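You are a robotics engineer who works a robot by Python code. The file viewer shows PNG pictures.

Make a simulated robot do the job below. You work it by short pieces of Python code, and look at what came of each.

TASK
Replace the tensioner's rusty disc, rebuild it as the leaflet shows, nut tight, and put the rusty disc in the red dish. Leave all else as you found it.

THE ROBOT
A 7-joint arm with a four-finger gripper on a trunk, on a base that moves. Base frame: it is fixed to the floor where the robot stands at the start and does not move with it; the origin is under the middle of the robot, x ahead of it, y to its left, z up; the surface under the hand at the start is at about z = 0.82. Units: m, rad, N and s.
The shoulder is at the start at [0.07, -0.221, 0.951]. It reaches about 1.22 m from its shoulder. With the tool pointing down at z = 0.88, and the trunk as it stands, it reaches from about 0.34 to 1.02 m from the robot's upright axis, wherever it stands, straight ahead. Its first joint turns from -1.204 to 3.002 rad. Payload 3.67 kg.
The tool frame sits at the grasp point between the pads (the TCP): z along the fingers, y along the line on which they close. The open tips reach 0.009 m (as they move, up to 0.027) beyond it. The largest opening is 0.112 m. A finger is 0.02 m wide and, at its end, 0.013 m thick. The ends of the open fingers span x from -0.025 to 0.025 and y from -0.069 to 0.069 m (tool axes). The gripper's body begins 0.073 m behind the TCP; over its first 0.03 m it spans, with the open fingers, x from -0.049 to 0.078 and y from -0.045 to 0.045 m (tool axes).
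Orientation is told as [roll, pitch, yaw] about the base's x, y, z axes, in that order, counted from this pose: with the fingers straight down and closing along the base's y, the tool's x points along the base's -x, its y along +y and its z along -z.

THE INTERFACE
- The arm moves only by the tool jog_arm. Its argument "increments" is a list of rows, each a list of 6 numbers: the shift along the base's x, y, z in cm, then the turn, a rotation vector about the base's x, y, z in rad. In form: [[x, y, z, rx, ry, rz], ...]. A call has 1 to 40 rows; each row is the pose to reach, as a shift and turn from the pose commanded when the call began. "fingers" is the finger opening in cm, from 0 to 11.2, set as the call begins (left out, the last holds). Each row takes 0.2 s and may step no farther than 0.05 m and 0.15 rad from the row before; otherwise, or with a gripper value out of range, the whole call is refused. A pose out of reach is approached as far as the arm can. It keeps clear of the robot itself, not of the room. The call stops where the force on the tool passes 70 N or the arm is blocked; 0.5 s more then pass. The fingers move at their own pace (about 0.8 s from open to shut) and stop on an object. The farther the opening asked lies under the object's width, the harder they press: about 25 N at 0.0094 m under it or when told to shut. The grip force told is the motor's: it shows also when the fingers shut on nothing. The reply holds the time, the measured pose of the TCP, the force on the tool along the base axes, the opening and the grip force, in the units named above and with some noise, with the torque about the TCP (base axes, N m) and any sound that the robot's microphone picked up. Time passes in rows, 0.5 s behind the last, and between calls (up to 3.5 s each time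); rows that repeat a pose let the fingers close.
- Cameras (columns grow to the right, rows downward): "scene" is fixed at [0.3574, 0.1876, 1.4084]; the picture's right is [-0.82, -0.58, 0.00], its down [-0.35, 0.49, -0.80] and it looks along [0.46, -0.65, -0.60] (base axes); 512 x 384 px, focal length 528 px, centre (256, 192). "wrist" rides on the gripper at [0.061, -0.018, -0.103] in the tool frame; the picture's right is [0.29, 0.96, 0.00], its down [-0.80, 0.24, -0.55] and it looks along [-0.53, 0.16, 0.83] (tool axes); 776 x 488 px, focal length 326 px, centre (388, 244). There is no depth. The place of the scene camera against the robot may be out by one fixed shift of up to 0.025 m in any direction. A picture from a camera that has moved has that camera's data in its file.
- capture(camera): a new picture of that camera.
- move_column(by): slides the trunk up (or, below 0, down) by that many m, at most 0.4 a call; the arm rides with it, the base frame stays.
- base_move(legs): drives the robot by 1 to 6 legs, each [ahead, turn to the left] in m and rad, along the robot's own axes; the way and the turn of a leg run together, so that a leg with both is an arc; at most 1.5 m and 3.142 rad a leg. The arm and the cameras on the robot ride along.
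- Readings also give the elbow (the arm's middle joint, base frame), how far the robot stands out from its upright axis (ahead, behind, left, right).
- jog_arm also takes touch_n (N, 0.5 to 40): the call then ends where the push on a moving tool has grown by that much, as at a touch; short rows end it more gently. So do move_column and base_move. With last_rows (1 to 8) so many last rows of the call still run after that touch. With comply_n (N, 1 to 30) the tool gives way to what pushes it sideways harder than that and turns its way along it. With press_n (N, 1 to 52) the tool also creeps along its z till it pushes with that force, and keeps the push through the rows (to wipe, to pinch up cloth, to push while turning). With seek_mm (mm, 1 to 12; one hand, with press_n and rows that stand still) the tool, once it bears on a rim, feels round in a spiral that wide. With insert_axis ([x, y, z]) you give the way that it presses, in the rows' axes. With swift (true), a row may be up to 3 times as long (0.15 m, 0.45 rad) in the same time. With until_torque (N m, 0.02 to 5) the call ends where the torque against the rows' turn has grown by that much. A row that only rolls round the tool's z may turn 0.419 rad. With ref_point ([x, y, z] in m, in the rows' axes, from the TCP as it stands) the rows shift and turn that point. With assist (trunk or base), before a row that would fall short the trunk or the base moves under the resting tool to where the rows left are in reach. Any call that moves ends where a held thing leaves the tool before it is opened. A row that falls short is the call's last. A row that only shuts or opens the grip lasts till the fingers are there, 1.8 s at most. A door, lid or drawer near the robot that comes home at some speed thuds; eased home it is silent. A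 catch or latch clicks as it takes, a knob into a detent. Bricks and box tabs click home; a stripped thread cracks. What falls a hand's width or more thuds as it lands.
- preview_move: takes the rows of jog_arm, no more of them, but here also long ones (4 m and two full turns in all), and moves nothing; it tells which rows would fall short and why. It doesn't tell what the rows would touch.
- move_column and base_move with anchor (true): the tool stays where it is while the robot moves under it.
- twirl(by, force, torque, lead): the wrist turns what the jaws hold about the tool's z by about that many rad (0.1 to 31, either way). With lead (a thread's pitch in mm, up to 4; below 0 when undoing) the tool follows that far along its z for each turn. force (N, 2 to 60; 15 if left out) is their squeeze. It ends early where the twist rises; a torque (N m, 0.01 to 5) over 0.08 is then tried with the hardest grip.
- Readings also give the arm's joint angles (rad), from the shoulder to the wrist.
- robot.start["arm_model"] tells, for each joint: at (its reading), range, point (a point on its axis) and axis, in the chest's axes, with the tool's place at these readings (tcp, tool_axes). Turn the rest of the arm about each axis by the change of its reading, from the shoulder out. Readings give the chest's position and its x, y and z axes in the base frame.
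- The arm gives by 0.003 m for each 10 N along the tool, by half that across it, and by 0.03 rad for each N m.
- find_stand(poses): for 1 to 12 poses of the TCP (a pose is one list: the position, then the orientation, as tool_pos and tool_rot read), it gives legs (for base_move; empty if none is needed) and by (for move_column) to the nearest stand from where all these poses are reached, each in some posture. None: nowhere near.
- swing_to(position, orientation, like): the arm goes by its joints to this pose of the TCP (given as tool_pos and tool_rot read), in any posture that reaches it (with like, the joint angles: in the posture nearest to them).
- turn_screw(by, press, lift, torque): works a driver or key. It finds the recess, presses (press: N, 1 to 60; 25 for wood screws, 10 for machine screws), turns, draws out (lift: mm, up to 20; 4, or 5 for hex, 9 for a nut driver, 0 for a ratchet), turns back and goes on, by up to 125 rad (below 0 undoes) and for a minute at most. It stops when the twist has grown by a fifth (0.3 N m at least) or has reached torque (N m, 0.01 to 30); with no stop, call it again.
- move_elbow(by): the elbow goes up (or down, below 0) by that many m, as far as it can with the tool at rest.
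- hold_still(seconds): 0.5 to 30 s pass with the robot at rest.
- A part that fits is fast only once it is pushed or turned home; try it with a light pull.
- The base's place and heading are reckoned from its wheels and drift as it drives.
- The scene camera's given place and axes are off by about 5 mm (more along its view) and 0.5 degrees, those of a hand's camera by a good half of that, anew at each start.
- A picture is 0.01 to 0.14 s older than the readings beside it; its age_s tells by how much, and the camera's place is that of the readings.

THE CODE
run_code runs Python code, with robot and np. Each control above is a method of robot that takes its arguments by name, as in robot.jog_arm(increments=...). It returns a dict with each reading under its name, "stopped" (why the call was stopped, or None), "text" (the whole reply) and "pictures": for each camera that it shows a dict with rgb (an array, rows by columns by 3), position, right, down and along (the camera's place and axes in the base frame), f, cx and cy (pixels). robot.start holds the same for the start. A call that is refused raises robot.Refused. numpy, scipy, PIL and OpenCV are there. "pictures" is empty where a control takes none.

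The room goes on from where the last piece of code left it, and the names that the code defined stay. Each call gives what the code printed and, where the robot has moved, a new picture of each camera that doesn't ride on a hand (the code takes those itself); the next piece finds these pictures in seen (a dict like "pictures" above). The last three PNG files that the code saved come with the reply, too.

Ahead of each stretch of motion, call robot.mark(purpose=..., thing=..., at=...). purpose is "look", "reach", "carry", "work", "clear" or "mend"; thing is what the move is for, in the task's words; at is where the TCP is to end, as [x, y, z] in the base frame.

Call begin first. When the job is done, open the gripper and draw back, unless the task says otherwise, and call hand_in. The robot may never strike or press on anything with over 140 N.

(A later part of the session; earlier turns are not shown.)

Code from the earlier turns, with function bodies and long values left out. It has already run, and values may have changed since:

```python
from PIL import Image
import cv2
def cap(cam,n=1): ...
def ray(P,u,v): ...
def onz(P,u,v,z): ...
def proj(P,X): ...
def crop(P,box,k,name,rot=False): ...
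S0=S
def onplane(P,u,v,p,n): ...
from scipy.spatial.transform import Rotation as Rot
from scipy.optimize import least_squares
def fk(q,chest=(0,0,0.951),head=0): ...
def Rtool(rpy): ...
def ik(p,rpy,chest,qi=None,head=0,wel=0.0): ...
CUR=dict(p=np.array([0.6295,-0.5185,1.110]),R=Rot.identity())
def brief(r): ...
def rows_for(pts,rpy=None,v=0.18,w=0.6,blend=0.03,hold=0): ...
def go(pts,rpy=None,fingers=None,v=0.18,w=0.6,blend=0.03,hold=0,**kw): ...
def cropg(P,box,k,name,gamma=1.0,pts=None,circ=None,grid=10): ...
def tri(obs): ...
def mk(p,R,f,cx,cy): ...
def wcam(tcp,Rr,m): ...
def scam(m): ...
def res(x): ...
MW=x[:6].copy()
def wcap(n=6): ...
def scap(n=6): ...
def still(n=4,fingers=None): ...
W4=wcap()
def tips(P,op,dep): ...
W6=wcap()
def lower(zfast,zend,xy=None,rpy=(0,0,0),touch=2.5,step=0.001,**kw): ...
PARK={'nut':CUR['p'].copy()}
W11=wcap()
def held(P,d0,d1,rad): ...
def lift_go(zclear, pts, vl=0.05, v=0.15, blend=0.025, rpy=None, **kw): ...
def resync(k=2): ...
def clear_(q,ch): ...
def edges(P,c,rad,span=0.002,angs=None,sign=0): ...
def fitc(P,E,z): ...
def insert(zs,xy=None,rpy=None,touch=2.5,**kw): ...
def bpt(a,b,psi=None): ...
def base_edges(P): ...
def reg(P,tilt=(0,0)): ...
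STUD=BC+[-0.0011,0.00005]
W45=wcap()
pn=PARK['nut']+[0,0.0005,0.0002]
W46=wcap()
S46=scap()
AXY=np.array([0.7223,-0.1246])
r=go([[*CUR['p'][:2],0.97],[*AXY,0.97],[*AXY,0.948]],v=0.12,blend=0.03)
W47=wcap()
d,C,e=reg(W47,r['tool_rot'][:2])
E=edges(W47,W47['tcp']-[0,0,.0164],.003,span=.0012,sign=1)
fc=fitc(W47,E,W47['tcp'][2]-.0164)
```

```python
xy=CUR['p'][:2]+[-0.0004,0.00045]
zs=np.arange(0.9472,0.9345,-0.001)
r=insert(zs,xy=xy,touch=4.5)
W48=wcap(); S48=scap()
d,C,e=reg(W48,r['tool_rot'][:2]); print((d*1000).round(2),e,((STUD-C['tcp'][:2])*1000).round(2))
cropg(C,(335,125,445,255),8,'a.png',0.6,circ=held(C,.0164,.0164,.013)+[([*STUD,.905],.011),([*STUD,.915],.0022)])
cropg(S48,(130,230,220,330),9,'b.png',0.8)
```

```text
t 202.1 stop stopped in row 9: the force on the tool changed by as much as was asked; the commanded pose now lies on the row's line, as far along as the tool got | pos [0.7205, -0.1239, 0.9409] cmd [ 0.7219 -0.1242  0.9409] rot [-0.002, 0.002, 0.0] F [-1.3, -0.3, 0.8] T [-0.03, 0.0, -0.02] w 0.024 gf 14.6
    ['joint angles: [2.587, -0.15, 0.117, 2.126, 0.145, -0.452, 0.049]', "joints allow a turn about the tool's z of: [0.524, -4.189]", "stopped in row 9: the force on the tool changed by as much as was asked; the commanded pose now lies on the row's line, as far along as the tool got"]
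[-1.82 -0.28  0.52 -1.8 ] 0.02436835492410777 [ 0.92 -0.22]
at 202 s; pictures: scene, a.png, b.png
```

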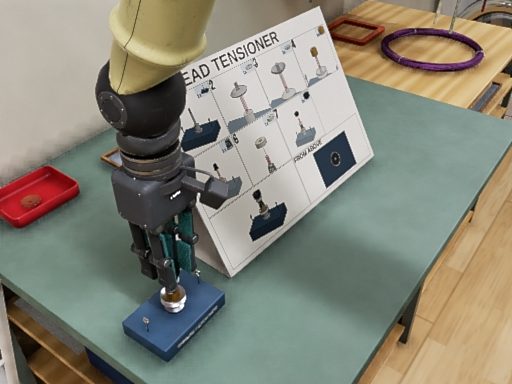

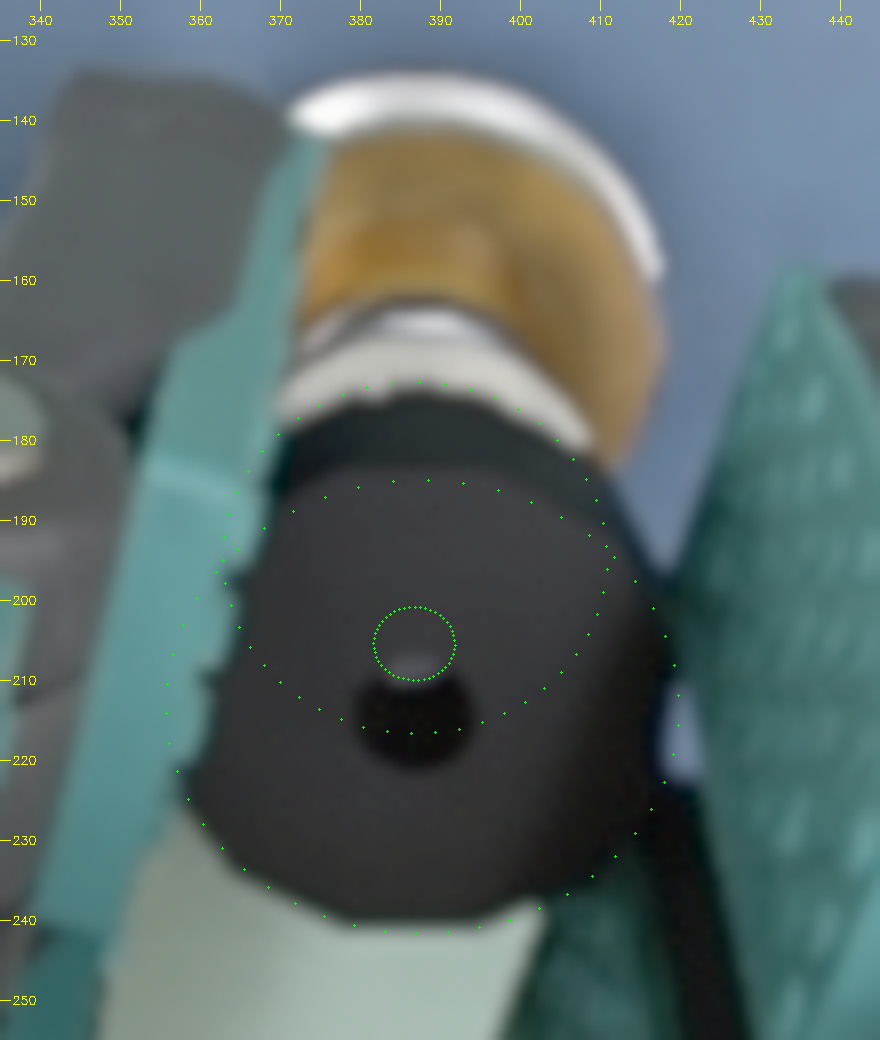

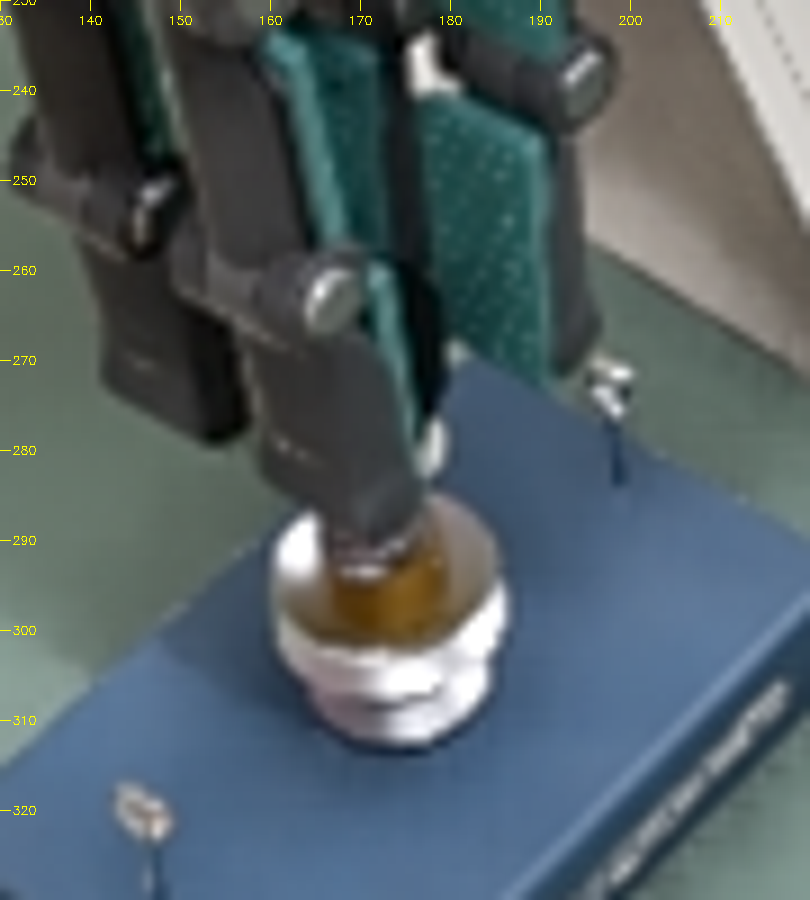

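```python
robot.mark(purpose='work',thing="tensioner's nut",at=[0.7222,-0.1244,0.9345])
wt=np.r_[0.2,0.5,np.ones(11),0.6,0.3]; ang=np.cumsum(wt)/wt.sum()*np.pi
rows=[[0.03,-0.015,0,0,0,float(a)] for a in ang]
r=robot.jog_arm(increments=rows,press_n=4); print(r['text'])
CUR['p']=np.array(r['tool_pos']); CUR['R']=Rot.from_euler('xyz',r['tool_rot'])
W49=wcap(); S49=scap()
cropg(W49,(335,125,445,255),8,'a.png',0.6,circ=held(W49,.0164,.0164,.013)+[([*CUR['p'][:2],.905],.011),([*CUR['p'][:2],.915],.0022)])
cropg(S49,(110,220,240,370),7,'b.png',0.8)
```

```text
t: 205.5
tool_pos: [0.7216, -0.1231, 0.9368]
tool_rot: [-0.005, -0.005, -3.142]
contact_force: [-0.6, 1.4, 2.8]
wrist_torque: [0.01, 0.02, -0.01]
grip_width: 0.0252
gripper_force: 15.0
joint angles: [2.398, 0.401, 0.524, 2.126, -1.033, -0.747, -2.079]
elbow: [0.5324, -0.4086, 1.4969]
joints allow a turn about the tool's z of: [3.665, -1.047]
trunk travel left (down, up): [-0.609, 0.231]
robot x, y, heading: [0.1102, 0.0011, -0.004]
stands out: [0.7, 0.28, 0.3, 0.499]
chest position: [0.1089, -0.0011, 1.162]
chest axes: [[1.0, 0.0003, -0.0003], [-0.0003, 1.0, 0.0008], [0.0003, -0.0008, 1.0]]
at 205 s; pictures: scene, a.png, b.png
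```

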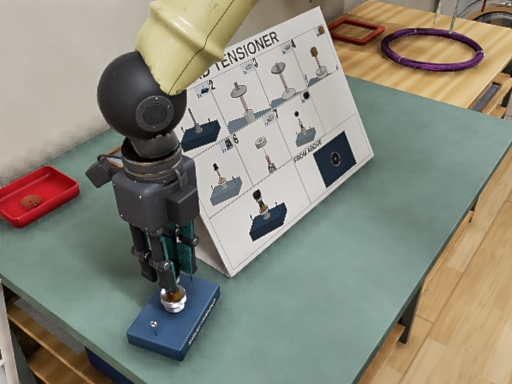

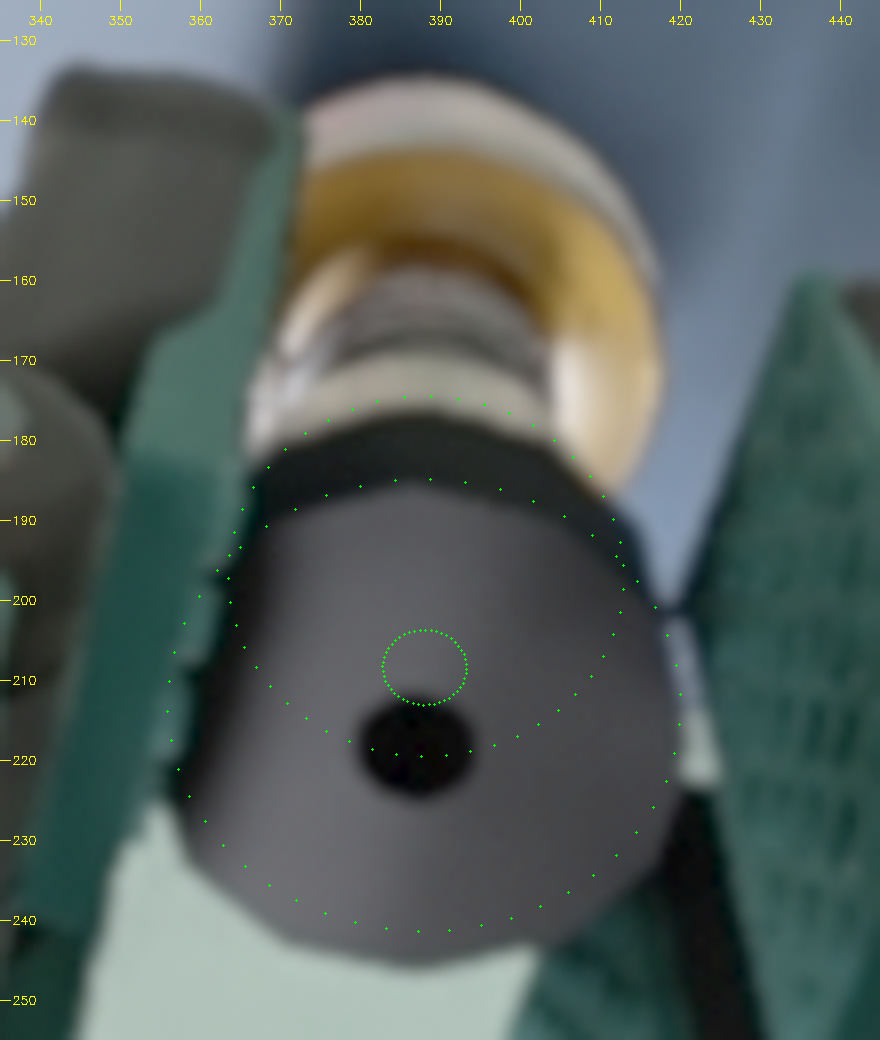

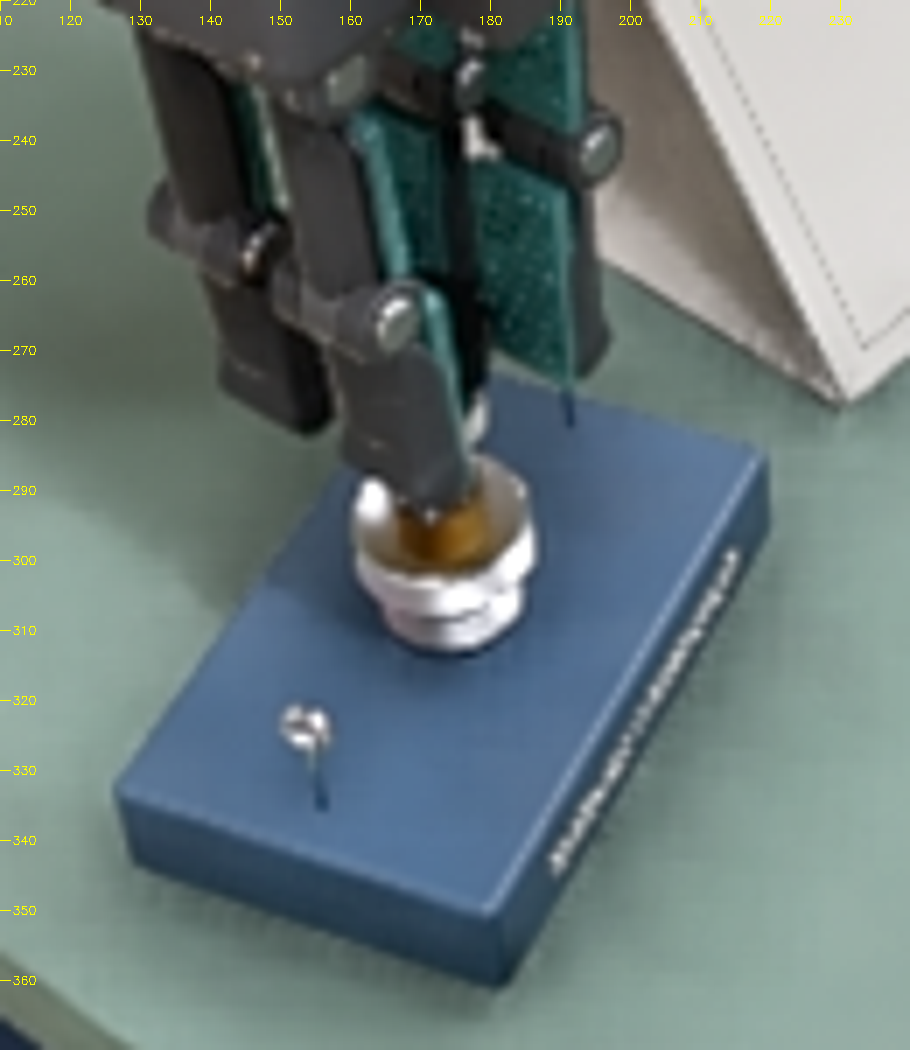

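```python
def base_angle(P,a,b):
    A=onz(P,*a,.845);B=onz(P,*b,.845); d=A-B
    return ((A+B)/2).round(4),round(float(np.degrees(np.arctan2(-d[0],d[1]))),1)
print('start',base_angle(S0,(146.8,331.7),(198.6,284.4)),'now',base_angle(S49,(156,335.8),(191.6,281.2)))
r=robot.twirl(by=6.28,force=10,lead=1.0); print(r['text'])
CUR['p']=np.array(r['tool_pos']); CUR['R']=Rot.from_euler('xyz',r['tool_rot'])
W50=wcap(); S50=scap()
cropg(W50,(335,125,445,255),8,'a.png',0.6,circ=held(W50,.0164,.0164,.013)+[([*CUR['p'][:2],.905],.011),([*CUR['p'][:2],.915],.0022)])
cropg(S50,(110,220,240,370),7,'b.png',0.8)
```

```text
start (array([ 0.7239, -0.1243,  0.845 ]), -0.8) now (array([ 0.7229, -0.1248,  0.845 ]), 14.3)
t: 218.0
tool_pos: [0.7216, -0.1236, 0.9359]
tool_rot: [0.008, -0.002, 0.001]
contact_force: [0.0, -0.6, 0.9]
mean force: [0.53, -1.09, -0.34]
wrist_torque: [0.0, 0.02, -0.03]
grip_width: 0.0375
gripper_force: 0.0
joint angles: [2.578, -0.138, 0.122, 2.131, 0.133, -0.435, 0.056]
elbow: [0.4855, -0.1451, 1.5783]
trunk travel left (down, up): [-0.609, 0.231]
robot x, y, heading: [0.1102, 0.0011, -0.004]
stands out: [0.668, 0.28, 0.3, 0.3]
chest position: [0.1089, -0.0005, 1.1603]
chest axes: [[1.0, 0.0005, -0.0002], [-0.0005, 1.0, 0.0003], [0.0002, -0.0003, 1.0]]
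fingers rolled: 6.283
strokes: 3
at 218 s; pictures: scene, a.png, b.png
```

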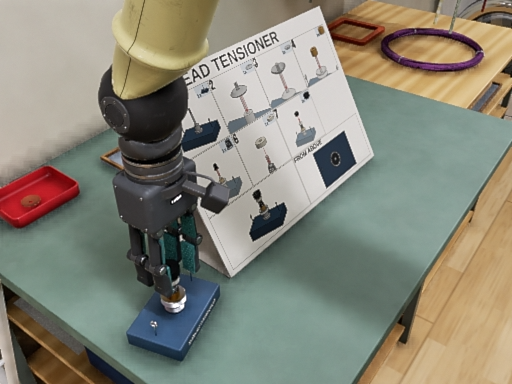

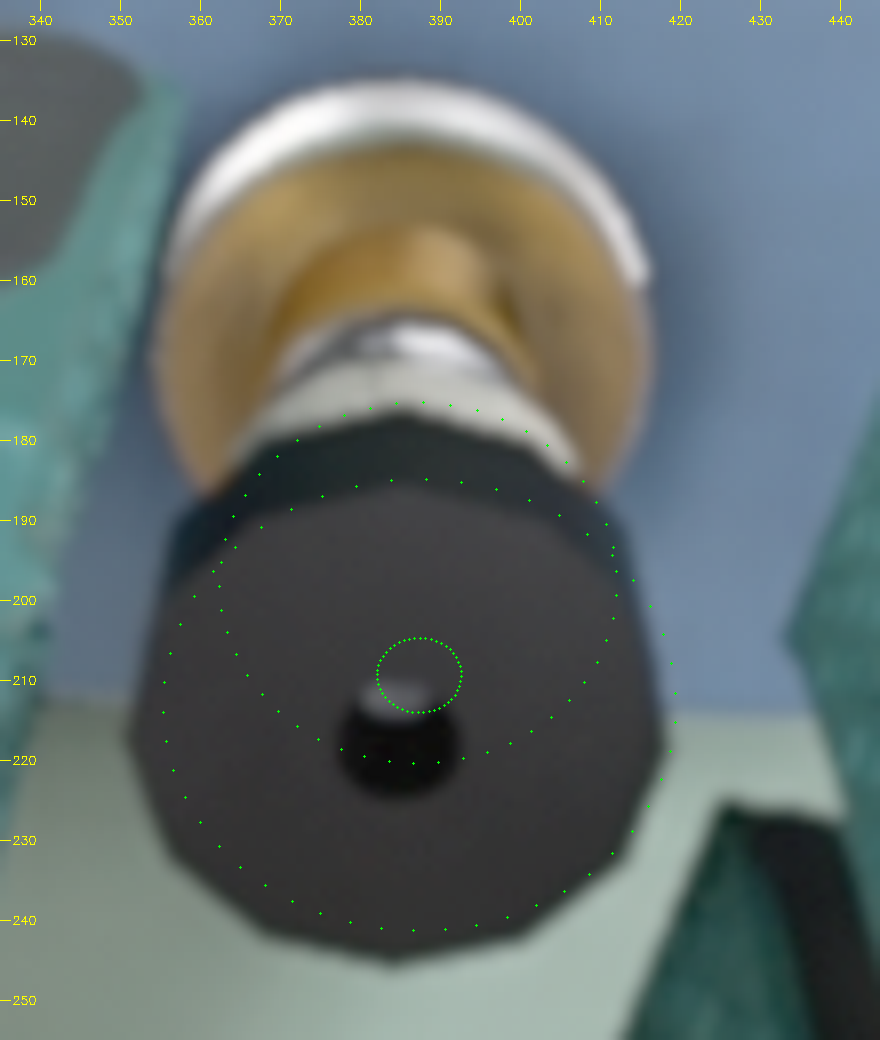

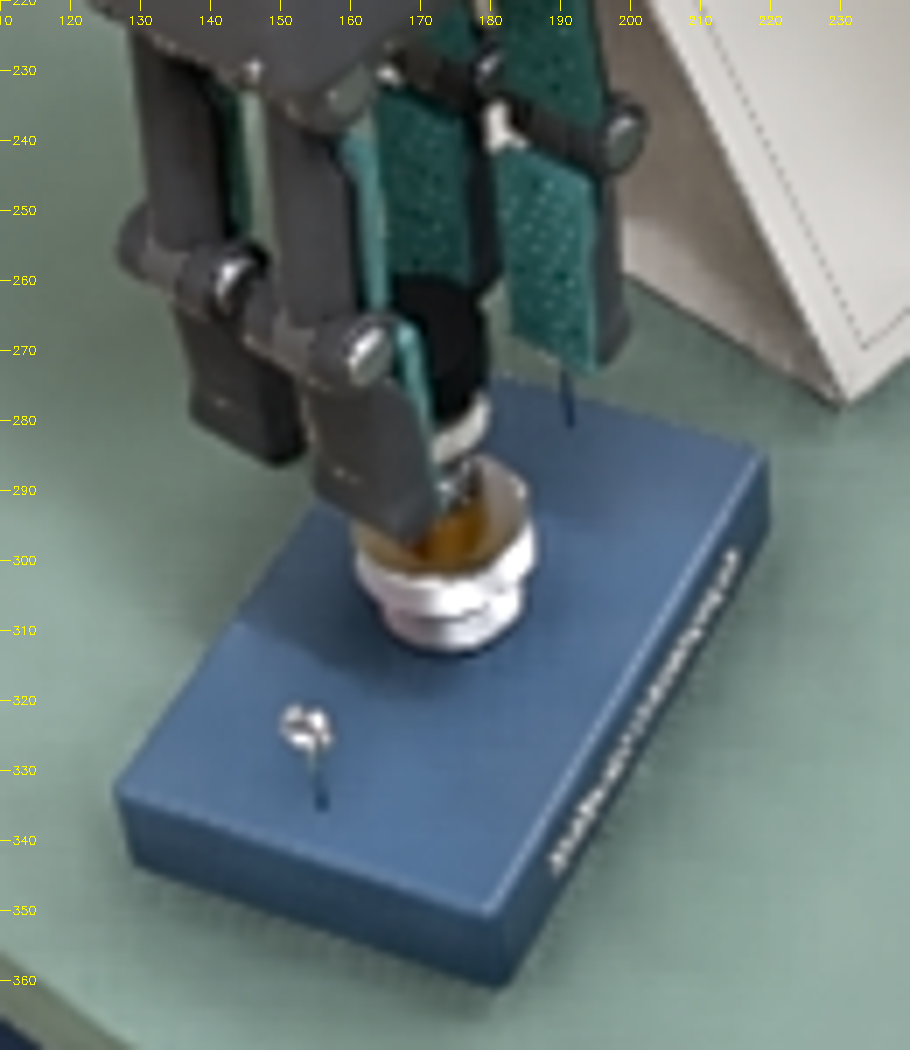

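```python
r=robot.twirl(by=22,force=10,lead=1.0); print(r['text'])
CUR['p']=np.array(r['tool_pos']); CUR['R']=Rot.from_euler('xyz',r['tool_rot'])
W51=wcap(); S51=scap()
cropg(W51,(335,125,445,255),8,'a.png',0.6,circ=[([*CUR['p'][:2],.9183],.013),([*CUR['p'][:2],.905],.011),([*CUR['p'][:2],.915],.0022)])
cropg(S51,(110,220,240,370),7,'b.png',0.8)
```

```text
t: 275.5
tool_pos: [0.7215, -0.1241, 0.9326]
tool_rot: [0.008, -0.003, 0.745]
contact_force: [0.4, 0.6, -0.5]
mean force: [-0.07, 0.37, 0.22]
wrist_torque: [0.02, 0.0, 0.01]
grip_width: 0.0375
gripper_force: 0.2
joint angles: [2.548, -0.003, 0.206, 2.128, -0.243, -0.442, -0.353]
elbow: [0.5007, -0.2144, 1.5735]
trunk travel left (down, up): [-0.609, 0.231]
robot x, y, heading: [0.1103, 0.0011, -0.004]
stands out: [0.679, 0.28, 0.3, 0.3]
chest position: [0.109, -0.0004, 1.1602]
chest axes: [[1.0, 0.0002, -0.0002], [-0.0002, 1.0, 0.0002], [0.0002, -0.0002, 1.0]]
fingers rolled: 19.164
strokes: 10
stopped: it turns too hard, or the strokes slip, at about 0.44 N m
at 276 s; pictures: scene, a.png, b.png
```

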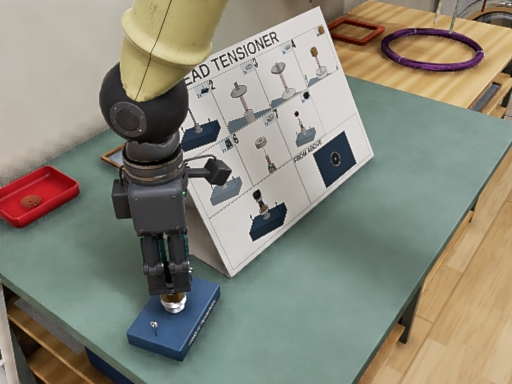

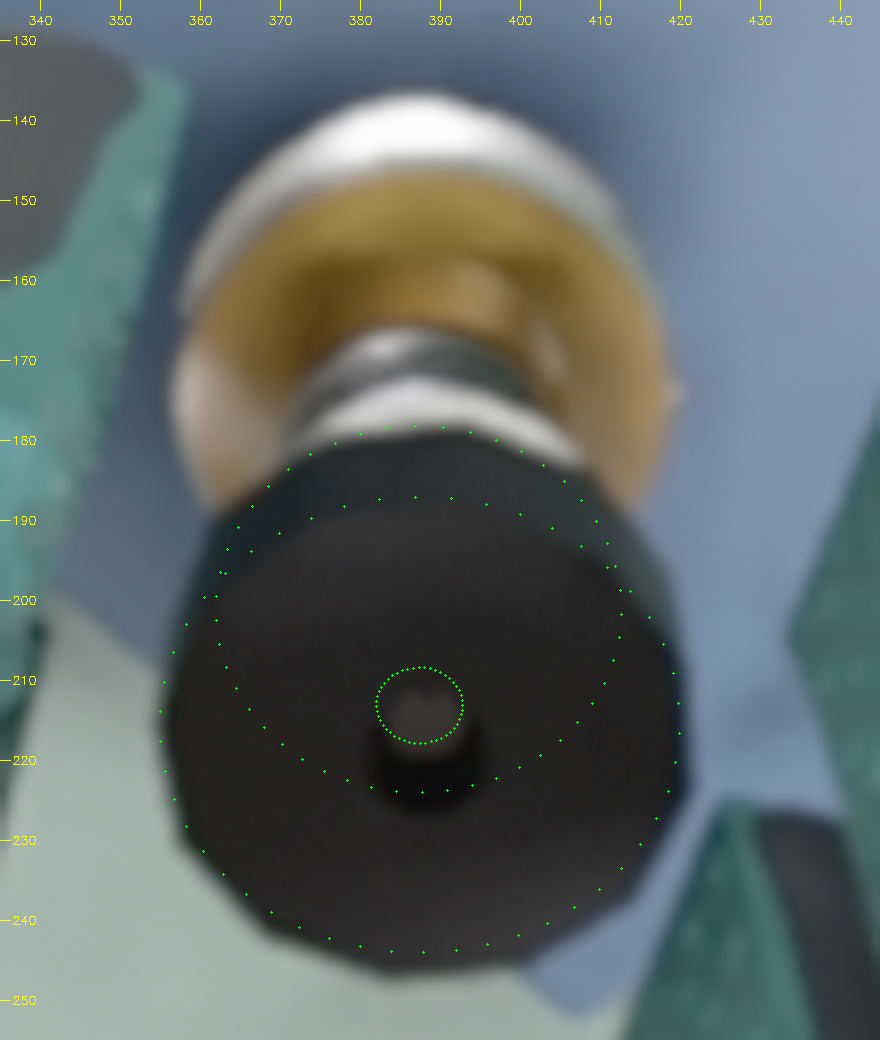

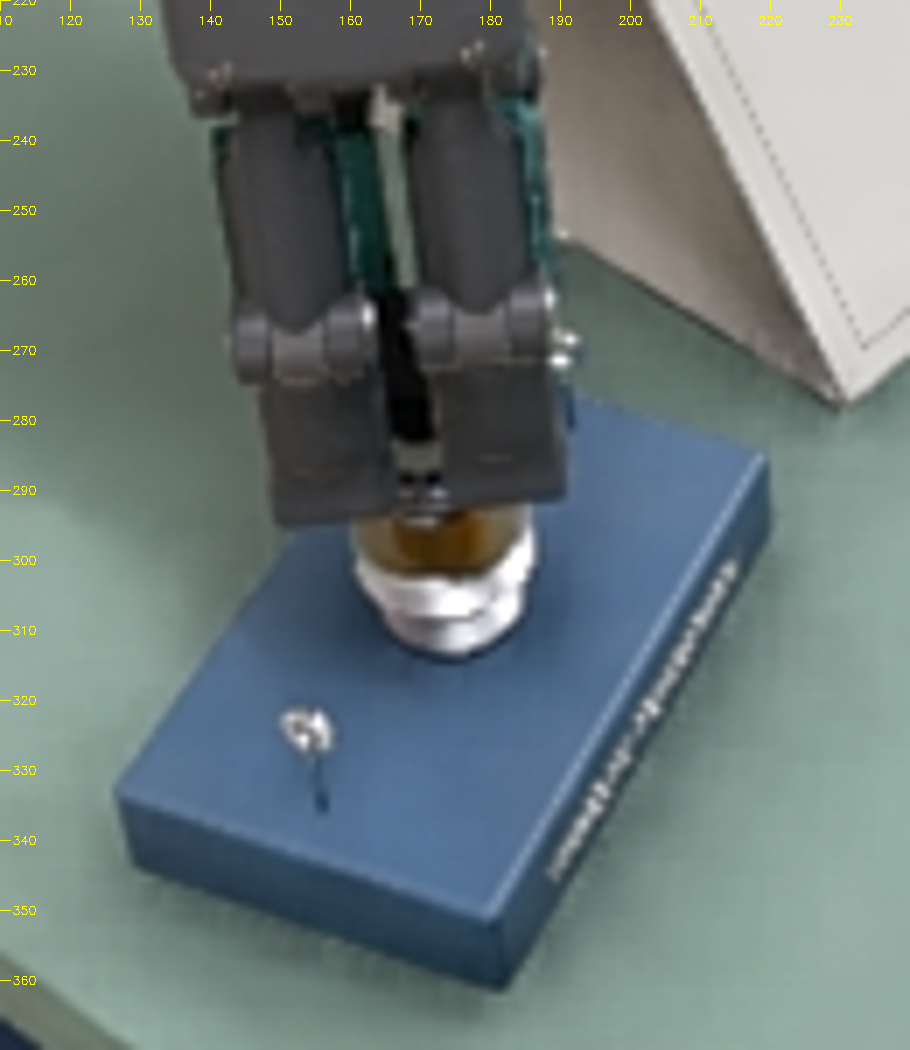

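```python
W51=wcap(24)
W51.update(wcam(W51['tcp'],Rot.from_euler('xyz',[0.008,-0.003,0.745]).as_matrix(),MW))
def stretch(P,c,name=None):
    u,v=c; a=P['rgb'][v-14:v+14,u-14:u+14].astype(float).mean(2); lo,hi=np.percentile(a,[1,99.5])
    a=np.clip((a-lo)/(hi-lo),0,1)**0.8*255
    return cv2.resize(a.astype(np.uint8),None,fx=14,fy=14,interpolation=cv2.INTER_CUBIC)
Image.fromarray(np.hstack([stretch(W4,(388,216)),stretch(W51,(388,219)),stretch(W6,(389,215)),stretch(W50,(385,218))])).save('a.png')
for n,P,u in (('orig',W4,388),('now',W51,388),('2 turns off',W6,389),('1 turn on',W50,385)):
    g=P['rgb'][:,u-1:u+1].astype(float).mean((1,2)); print(n,'hole',g[205:231].round().astype(int)); print('    front',g[168:192].round().astype(int)); print('    back',g[238:252].round().astype(int))
```

```text
orig hole [24 24 32 54 75 82 81 79 78 73 58 34 10  2  2  2  3  7 14 18 18 18 19 19 20 19]
    front [137 139 142 137 146 142 104  54  20  14  15  15  15  14  15  15  20  26  29  29  29  28  28  28]
    back [ 18  18  17  20  44  89 125 136 135 133 132 132 132 133]
now hole [ 9  9  9  8  8  8 11 15 18 18 17 17 17 14  8  3  2  2  2  2  2  4  7  9  9 10]
    front [ 63  48  45  56 104 152 174 176 160 117  61  23  14  15  15  15  15  16  16  15  16  16  16  16]
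    back [ 14  14  15  16  16  17  16  18  35  72 105 117 118 117]
2 turns off hole [40 43 54 69 76 76 70 52 27  7  2  2  2  2  2  4 14 27 32 33 34 34 34 34 34 34]
    front [ 57  86 110 117 108  81  46  19  12  13  13  13  13  13  16  26  37  41  41  42  41  41  42  42]
    back [ 35  34  35  52  98 138 151 150 149 149 150 151 152 152]
1 turn on hole [23 23 22 22 25 35 45 48 43 28  9  2  2  2  2  2  2  2  2  7 15 19 20 19 19 18]
    front [134 109 124 141 147 146 132  92  44  16  13  14  15  14  14  14  15  19  26  29  28  29  28  27]
    back [ 18  18  18  18  18  17  24  54  95 124 134 134 133 134]
at 276 s; pictures: a.png
```

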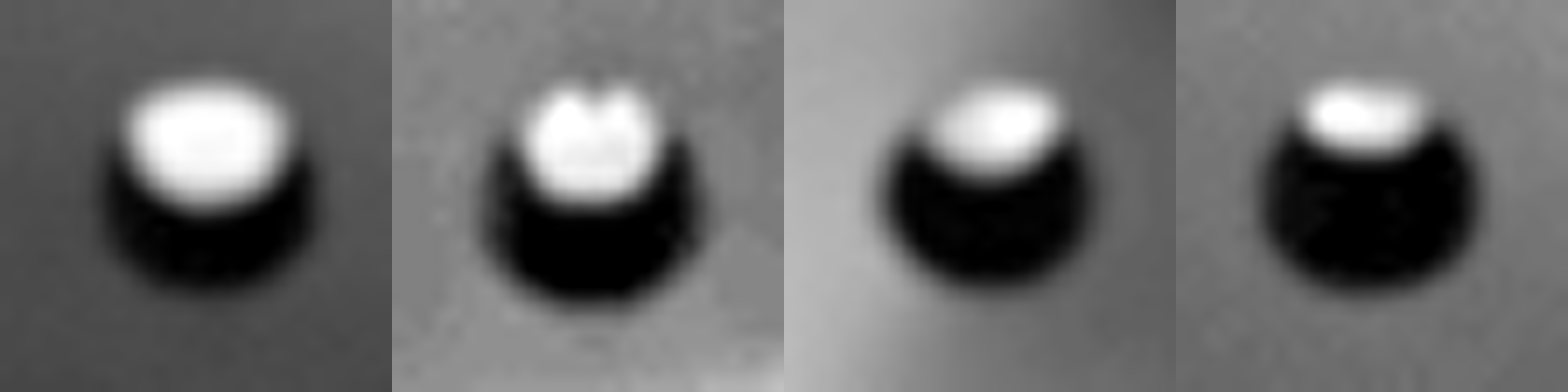

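```python
def nutfit(P,c):
    # far half of the top face: a 12-gon against the bright table
    yaw=np.arctan2(P['along'][1],P['along'][0])
    E=edges(P,c,.0132,span=.002,angs=yaw+np.linspace(-1.55,1.55,70),sign=1)
    def f(p,z):
        X=np.array([onz(P,*uv,z) for uv in E])[:,:2]-p[:2]; a=np.arctan2(X[:,1],X[:,0]); rr=np.linalg.norm(X,axis=1)
        return (rr*np.cos((a-p[2]+np.pi/12)%(np.pi/6)-np.pi/12)-p[3])*1000
    best=min((least_squares(f,[c[0],c[1],a0,.013],args=(c[2],),x_scale=[.001,.001,.1,.001],loss='cauchy',f_scale=.1) for a0 in (0,.17,.35)),key=lambda s:s.cost)
    return best.x.round(5),round(float(np.median(abs(best.fun))),3),yaw
for n,P in (('orig',W4),('2 off',W6),('1 on',W50),('now',W51)):
    c=np.array([*P['tcp'][:2],.9183 if n in('orig','now') else .9205])
    x,e,yaw=nutfit(P,c); uvn=proj(P,[x[0],x[1],c[2]])
    # lower disc rim, near side, as the axis reference
    E=edges(P,[c[0],c[1],.865],.0163,span=.0018,angs=yaw+np.pi+np.r_[np.linspace(-1.15,-.55,14),np.linspace(.55,1.15,14)],sign=-1)
    X=np.array([onz(P,*uv,.865) for uv in E])[:,:2]
    s=least_squares(lambda p:(np.linalg.norm(X-p,axis=1)-.0165)*1000,c[:2],loss='cauchy',f_scale=.15,x_scale=.001)
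    dirv=np.array([np.cos(yaw),np.sin(yaw),0]); top=onplane(P,*uvn,[*s.x,0],dirv)
    print(n,x,e,'disc',s.x.round(4),'nut top z',top[2].round(4))
S51=scap(16)
for n,P,u in (('orig',S0,167),('now',S51,168),('1 on',S50,176),('orig',S0,174)):
    print(n,P['rgb'][277:290,u:u+3].astype(float).mean((1,2)).round())
cropg(W51,(200,20,600,300),4,'a.png',0.6)
```

```text
orig [ 0.72331 -0.12365  0.25001  0.01323] 0.039 disc [ 0.723  -0.1239] nut top z 0.919
2 off [ 0.72363 -0.12453  0.27539  0.01314] 0.028 disc [ 0.7229 -0.1235] nut top z 0.9198
1 on [ 0.7228  -0.12443  0.53032  0.01338] 0.018 disc [ 0.7217 -0.1246] nut top z 0.9225
now [ 0.72184 -0.12282  0.09921  0.01329] 0.037 disc [ 0.7217 -0.1232] nut top z 0.919
orig [ 14.  15.  15.  11.  33. 125. 213. 203. 201. 126.  42.  22.  37.]
now [ 1.  1.  1.  1.  1.  1. 25. 54. 58. 61. 38. 15. 31.]
1 on [ 50.  94. 136. 164. 164. 143. 106.  61.  78.  85.  63.  44.  39.]
orig [ 14.  33.  88. 168. 214. 210. 187. 143. 116. 140. 141. 116.  89.]
at 276 s; pictures: a.png
```

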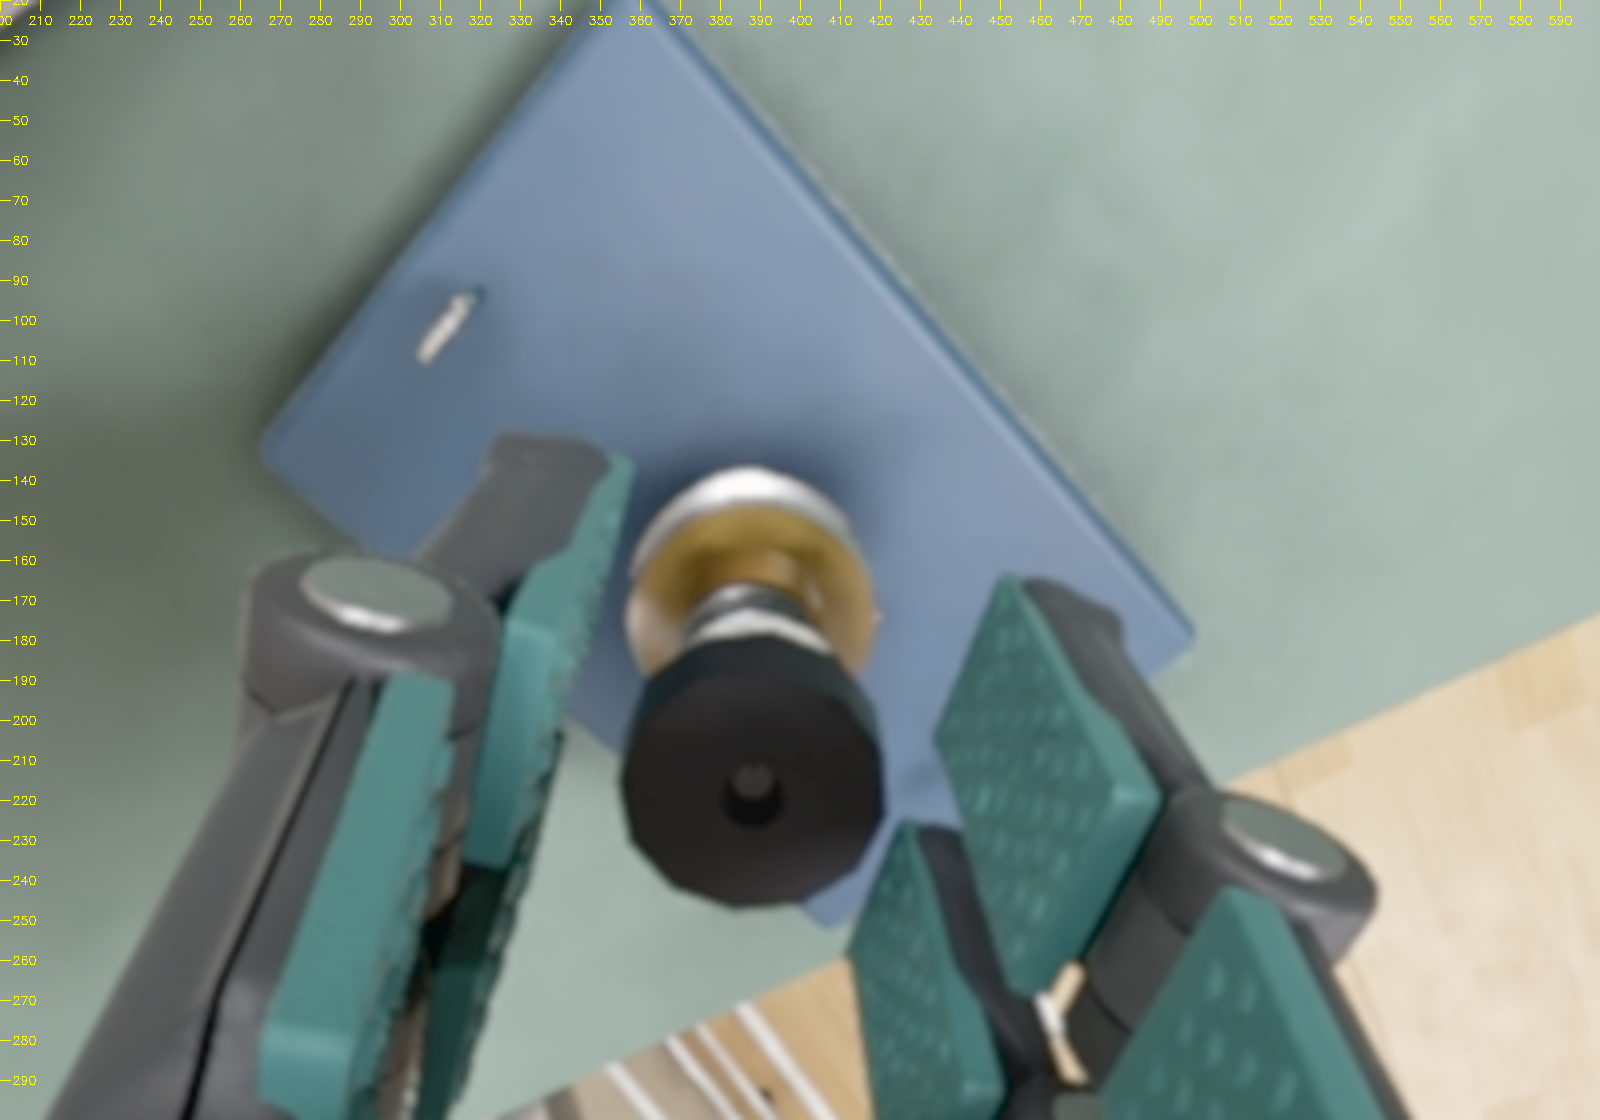

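```python
robot.mark(purpose='clear',thing="tensioner",at=[0.67,-0.17,1.07])
r=go([[*CUR['p'][:2],1.0],[0.67,-0.17,1.07]],fingers=8,v=0.14,blend=0.03)
S52=scap(10); W52=wcap()
a=np.hstack([cv2.resize((255*(P['rgb'][252:320,145:200]/255.)**0.7).astype(np.uint8),None,fx=13,fy=13,interpolation=cv2.INTER_CUBIC) for P in (S0,S52)])
Image.fromarray(a).save('a.png')
cropg(S52,(0,0,512,384),3,'b.png',1.0,grid=0)
cropg(W52,(280,100,560,300),5,'c.png',0.8,grid=0)
```

```text
t 277.6 stop None | pos [0.6686, -0.17, 1.069] cmd [ 0.67 -0.17  1.07] rot [0.01, -0.003, 0.747] F [0.5, 0.1, -0.1] T [-0.03, 0.0, -0.01] w 0.0797 gf 0.1
    ['joint angles: [2.852, 0.117, 0.183, 2.225, -0.25, -0.667, -0.405]', "joints allow a turn about the tool's z of: [1.571, -3.316]"]
at 278 s; pictures: scene, a.png, b.png, c.png
```

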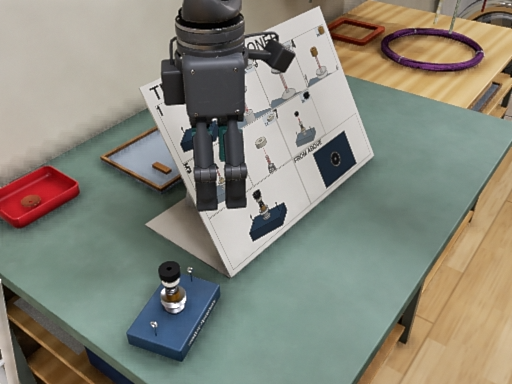

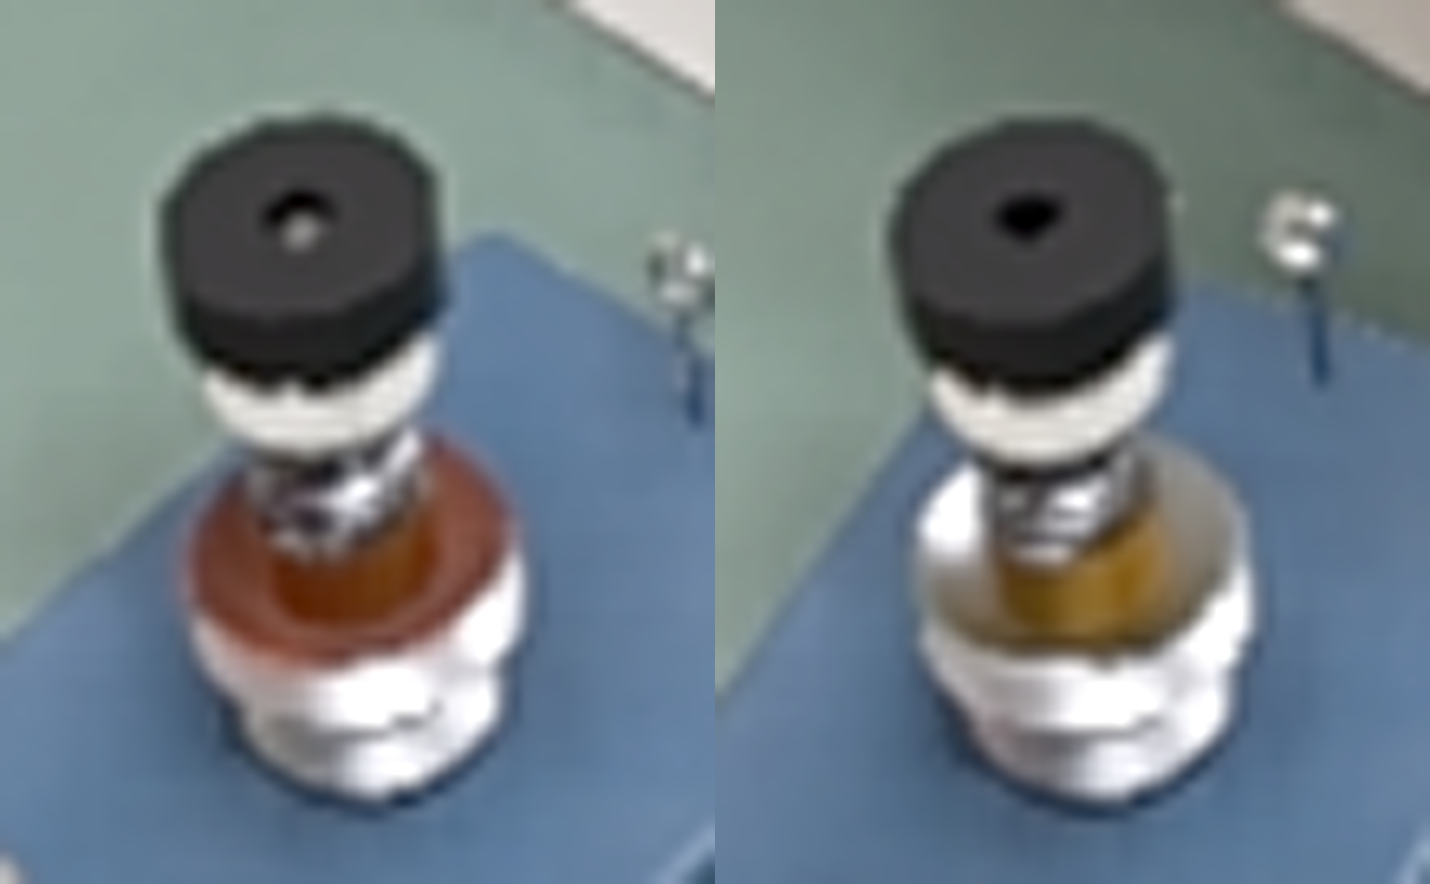

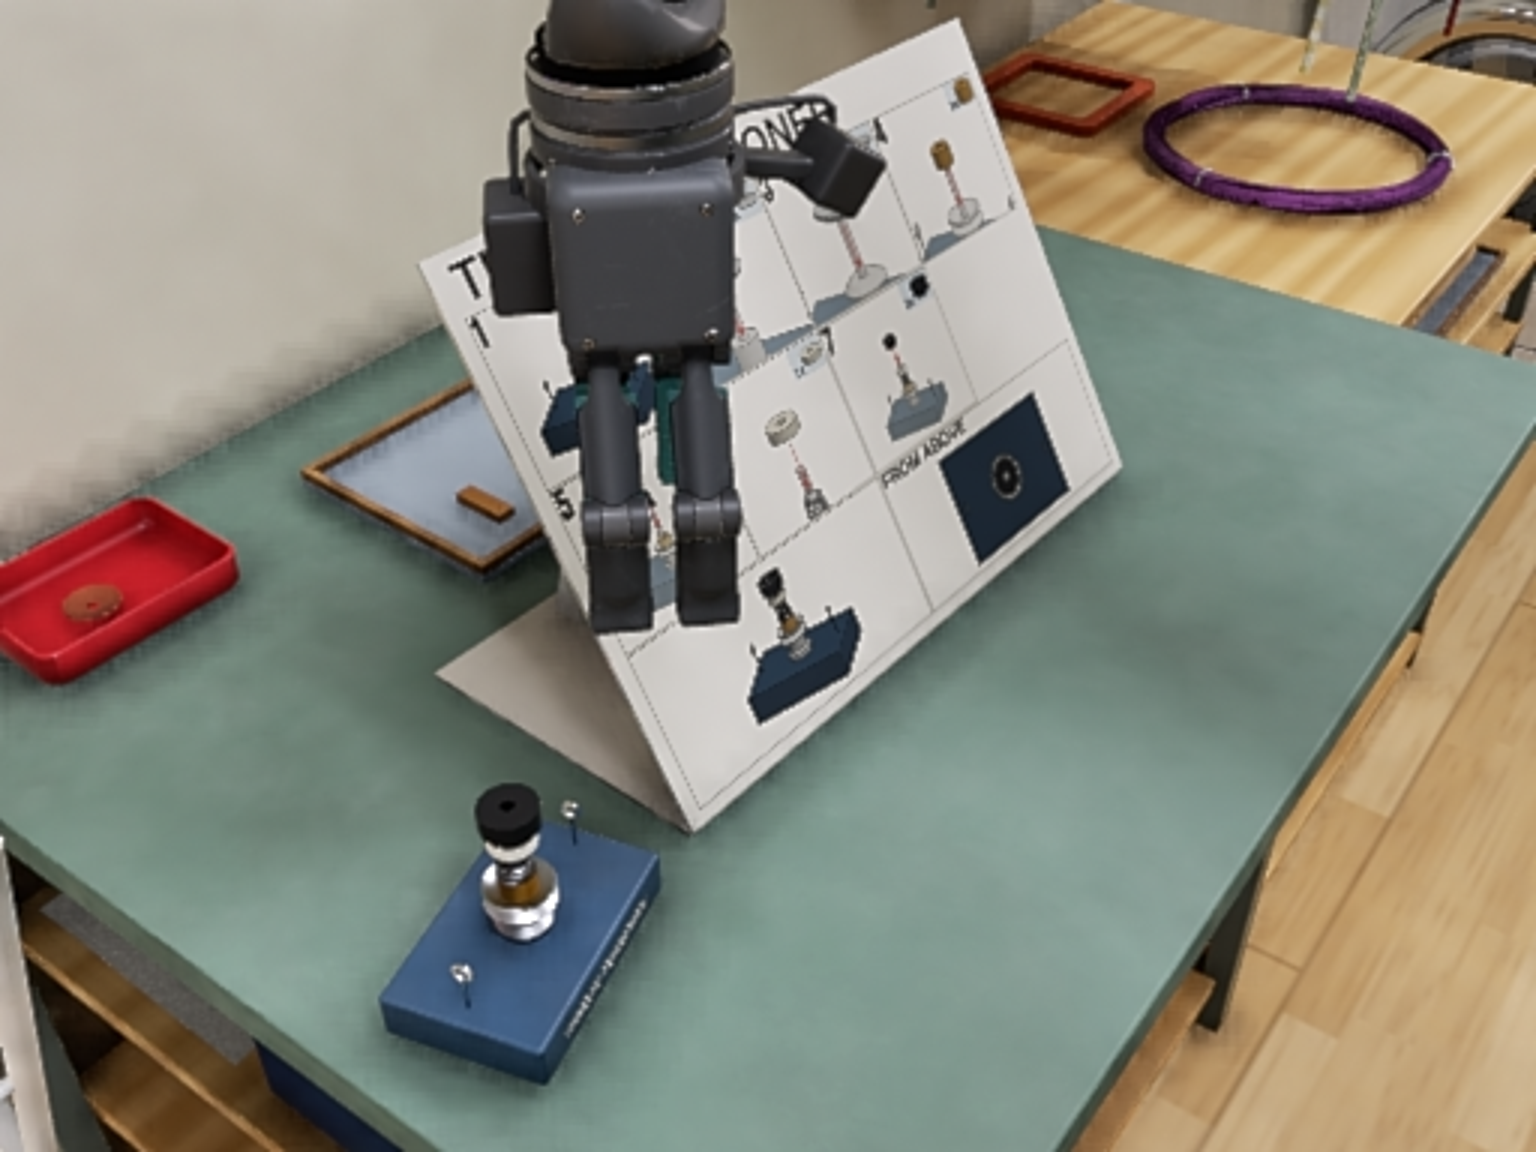

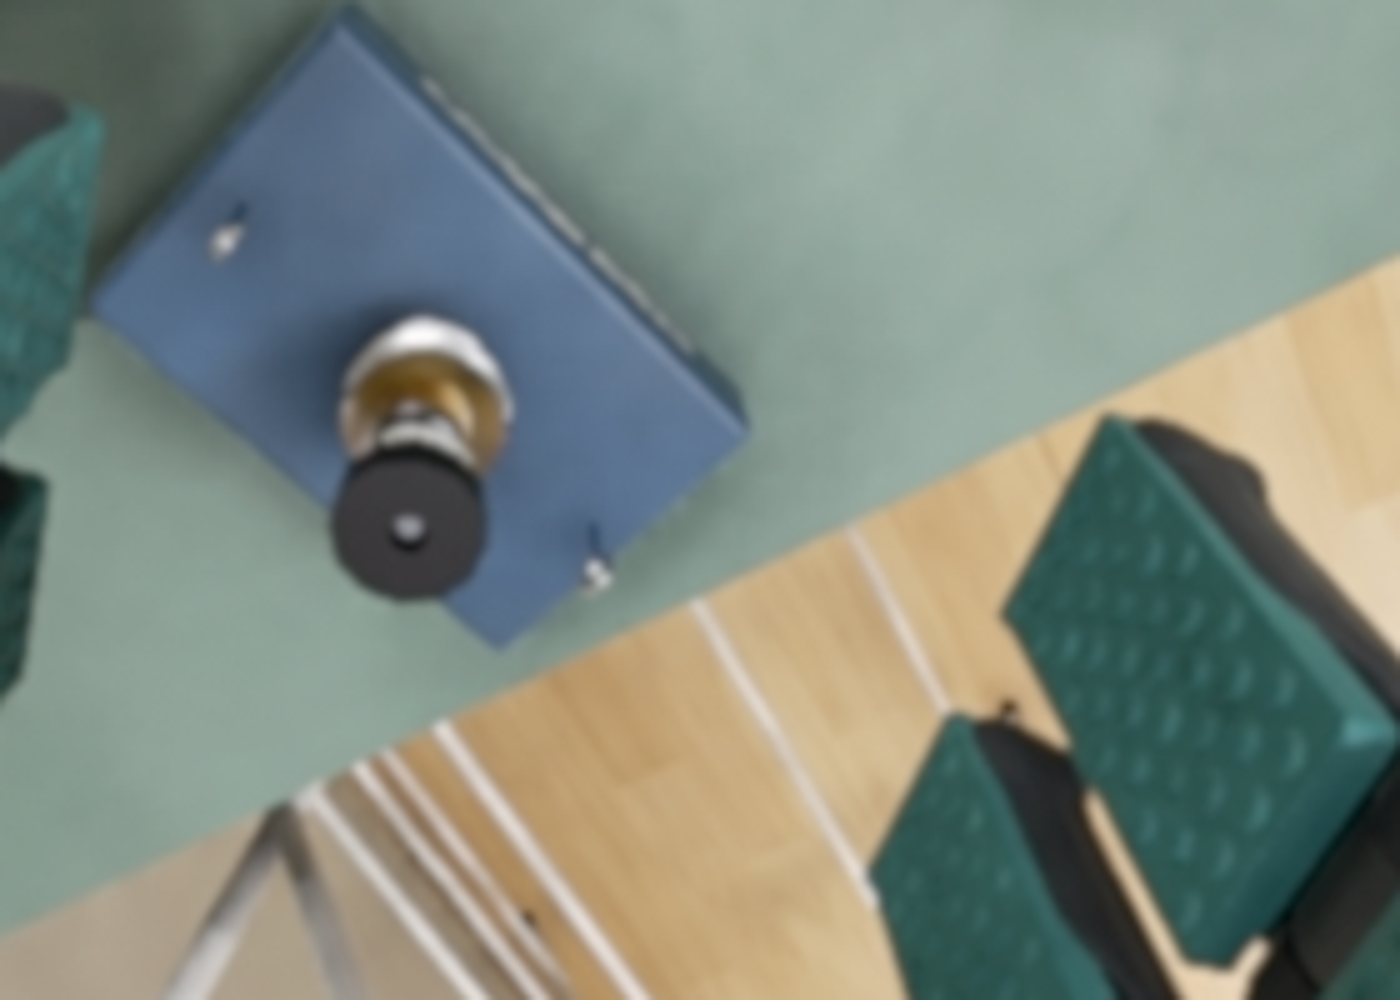

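Request:
hand_in()

```text
Handed in.
```

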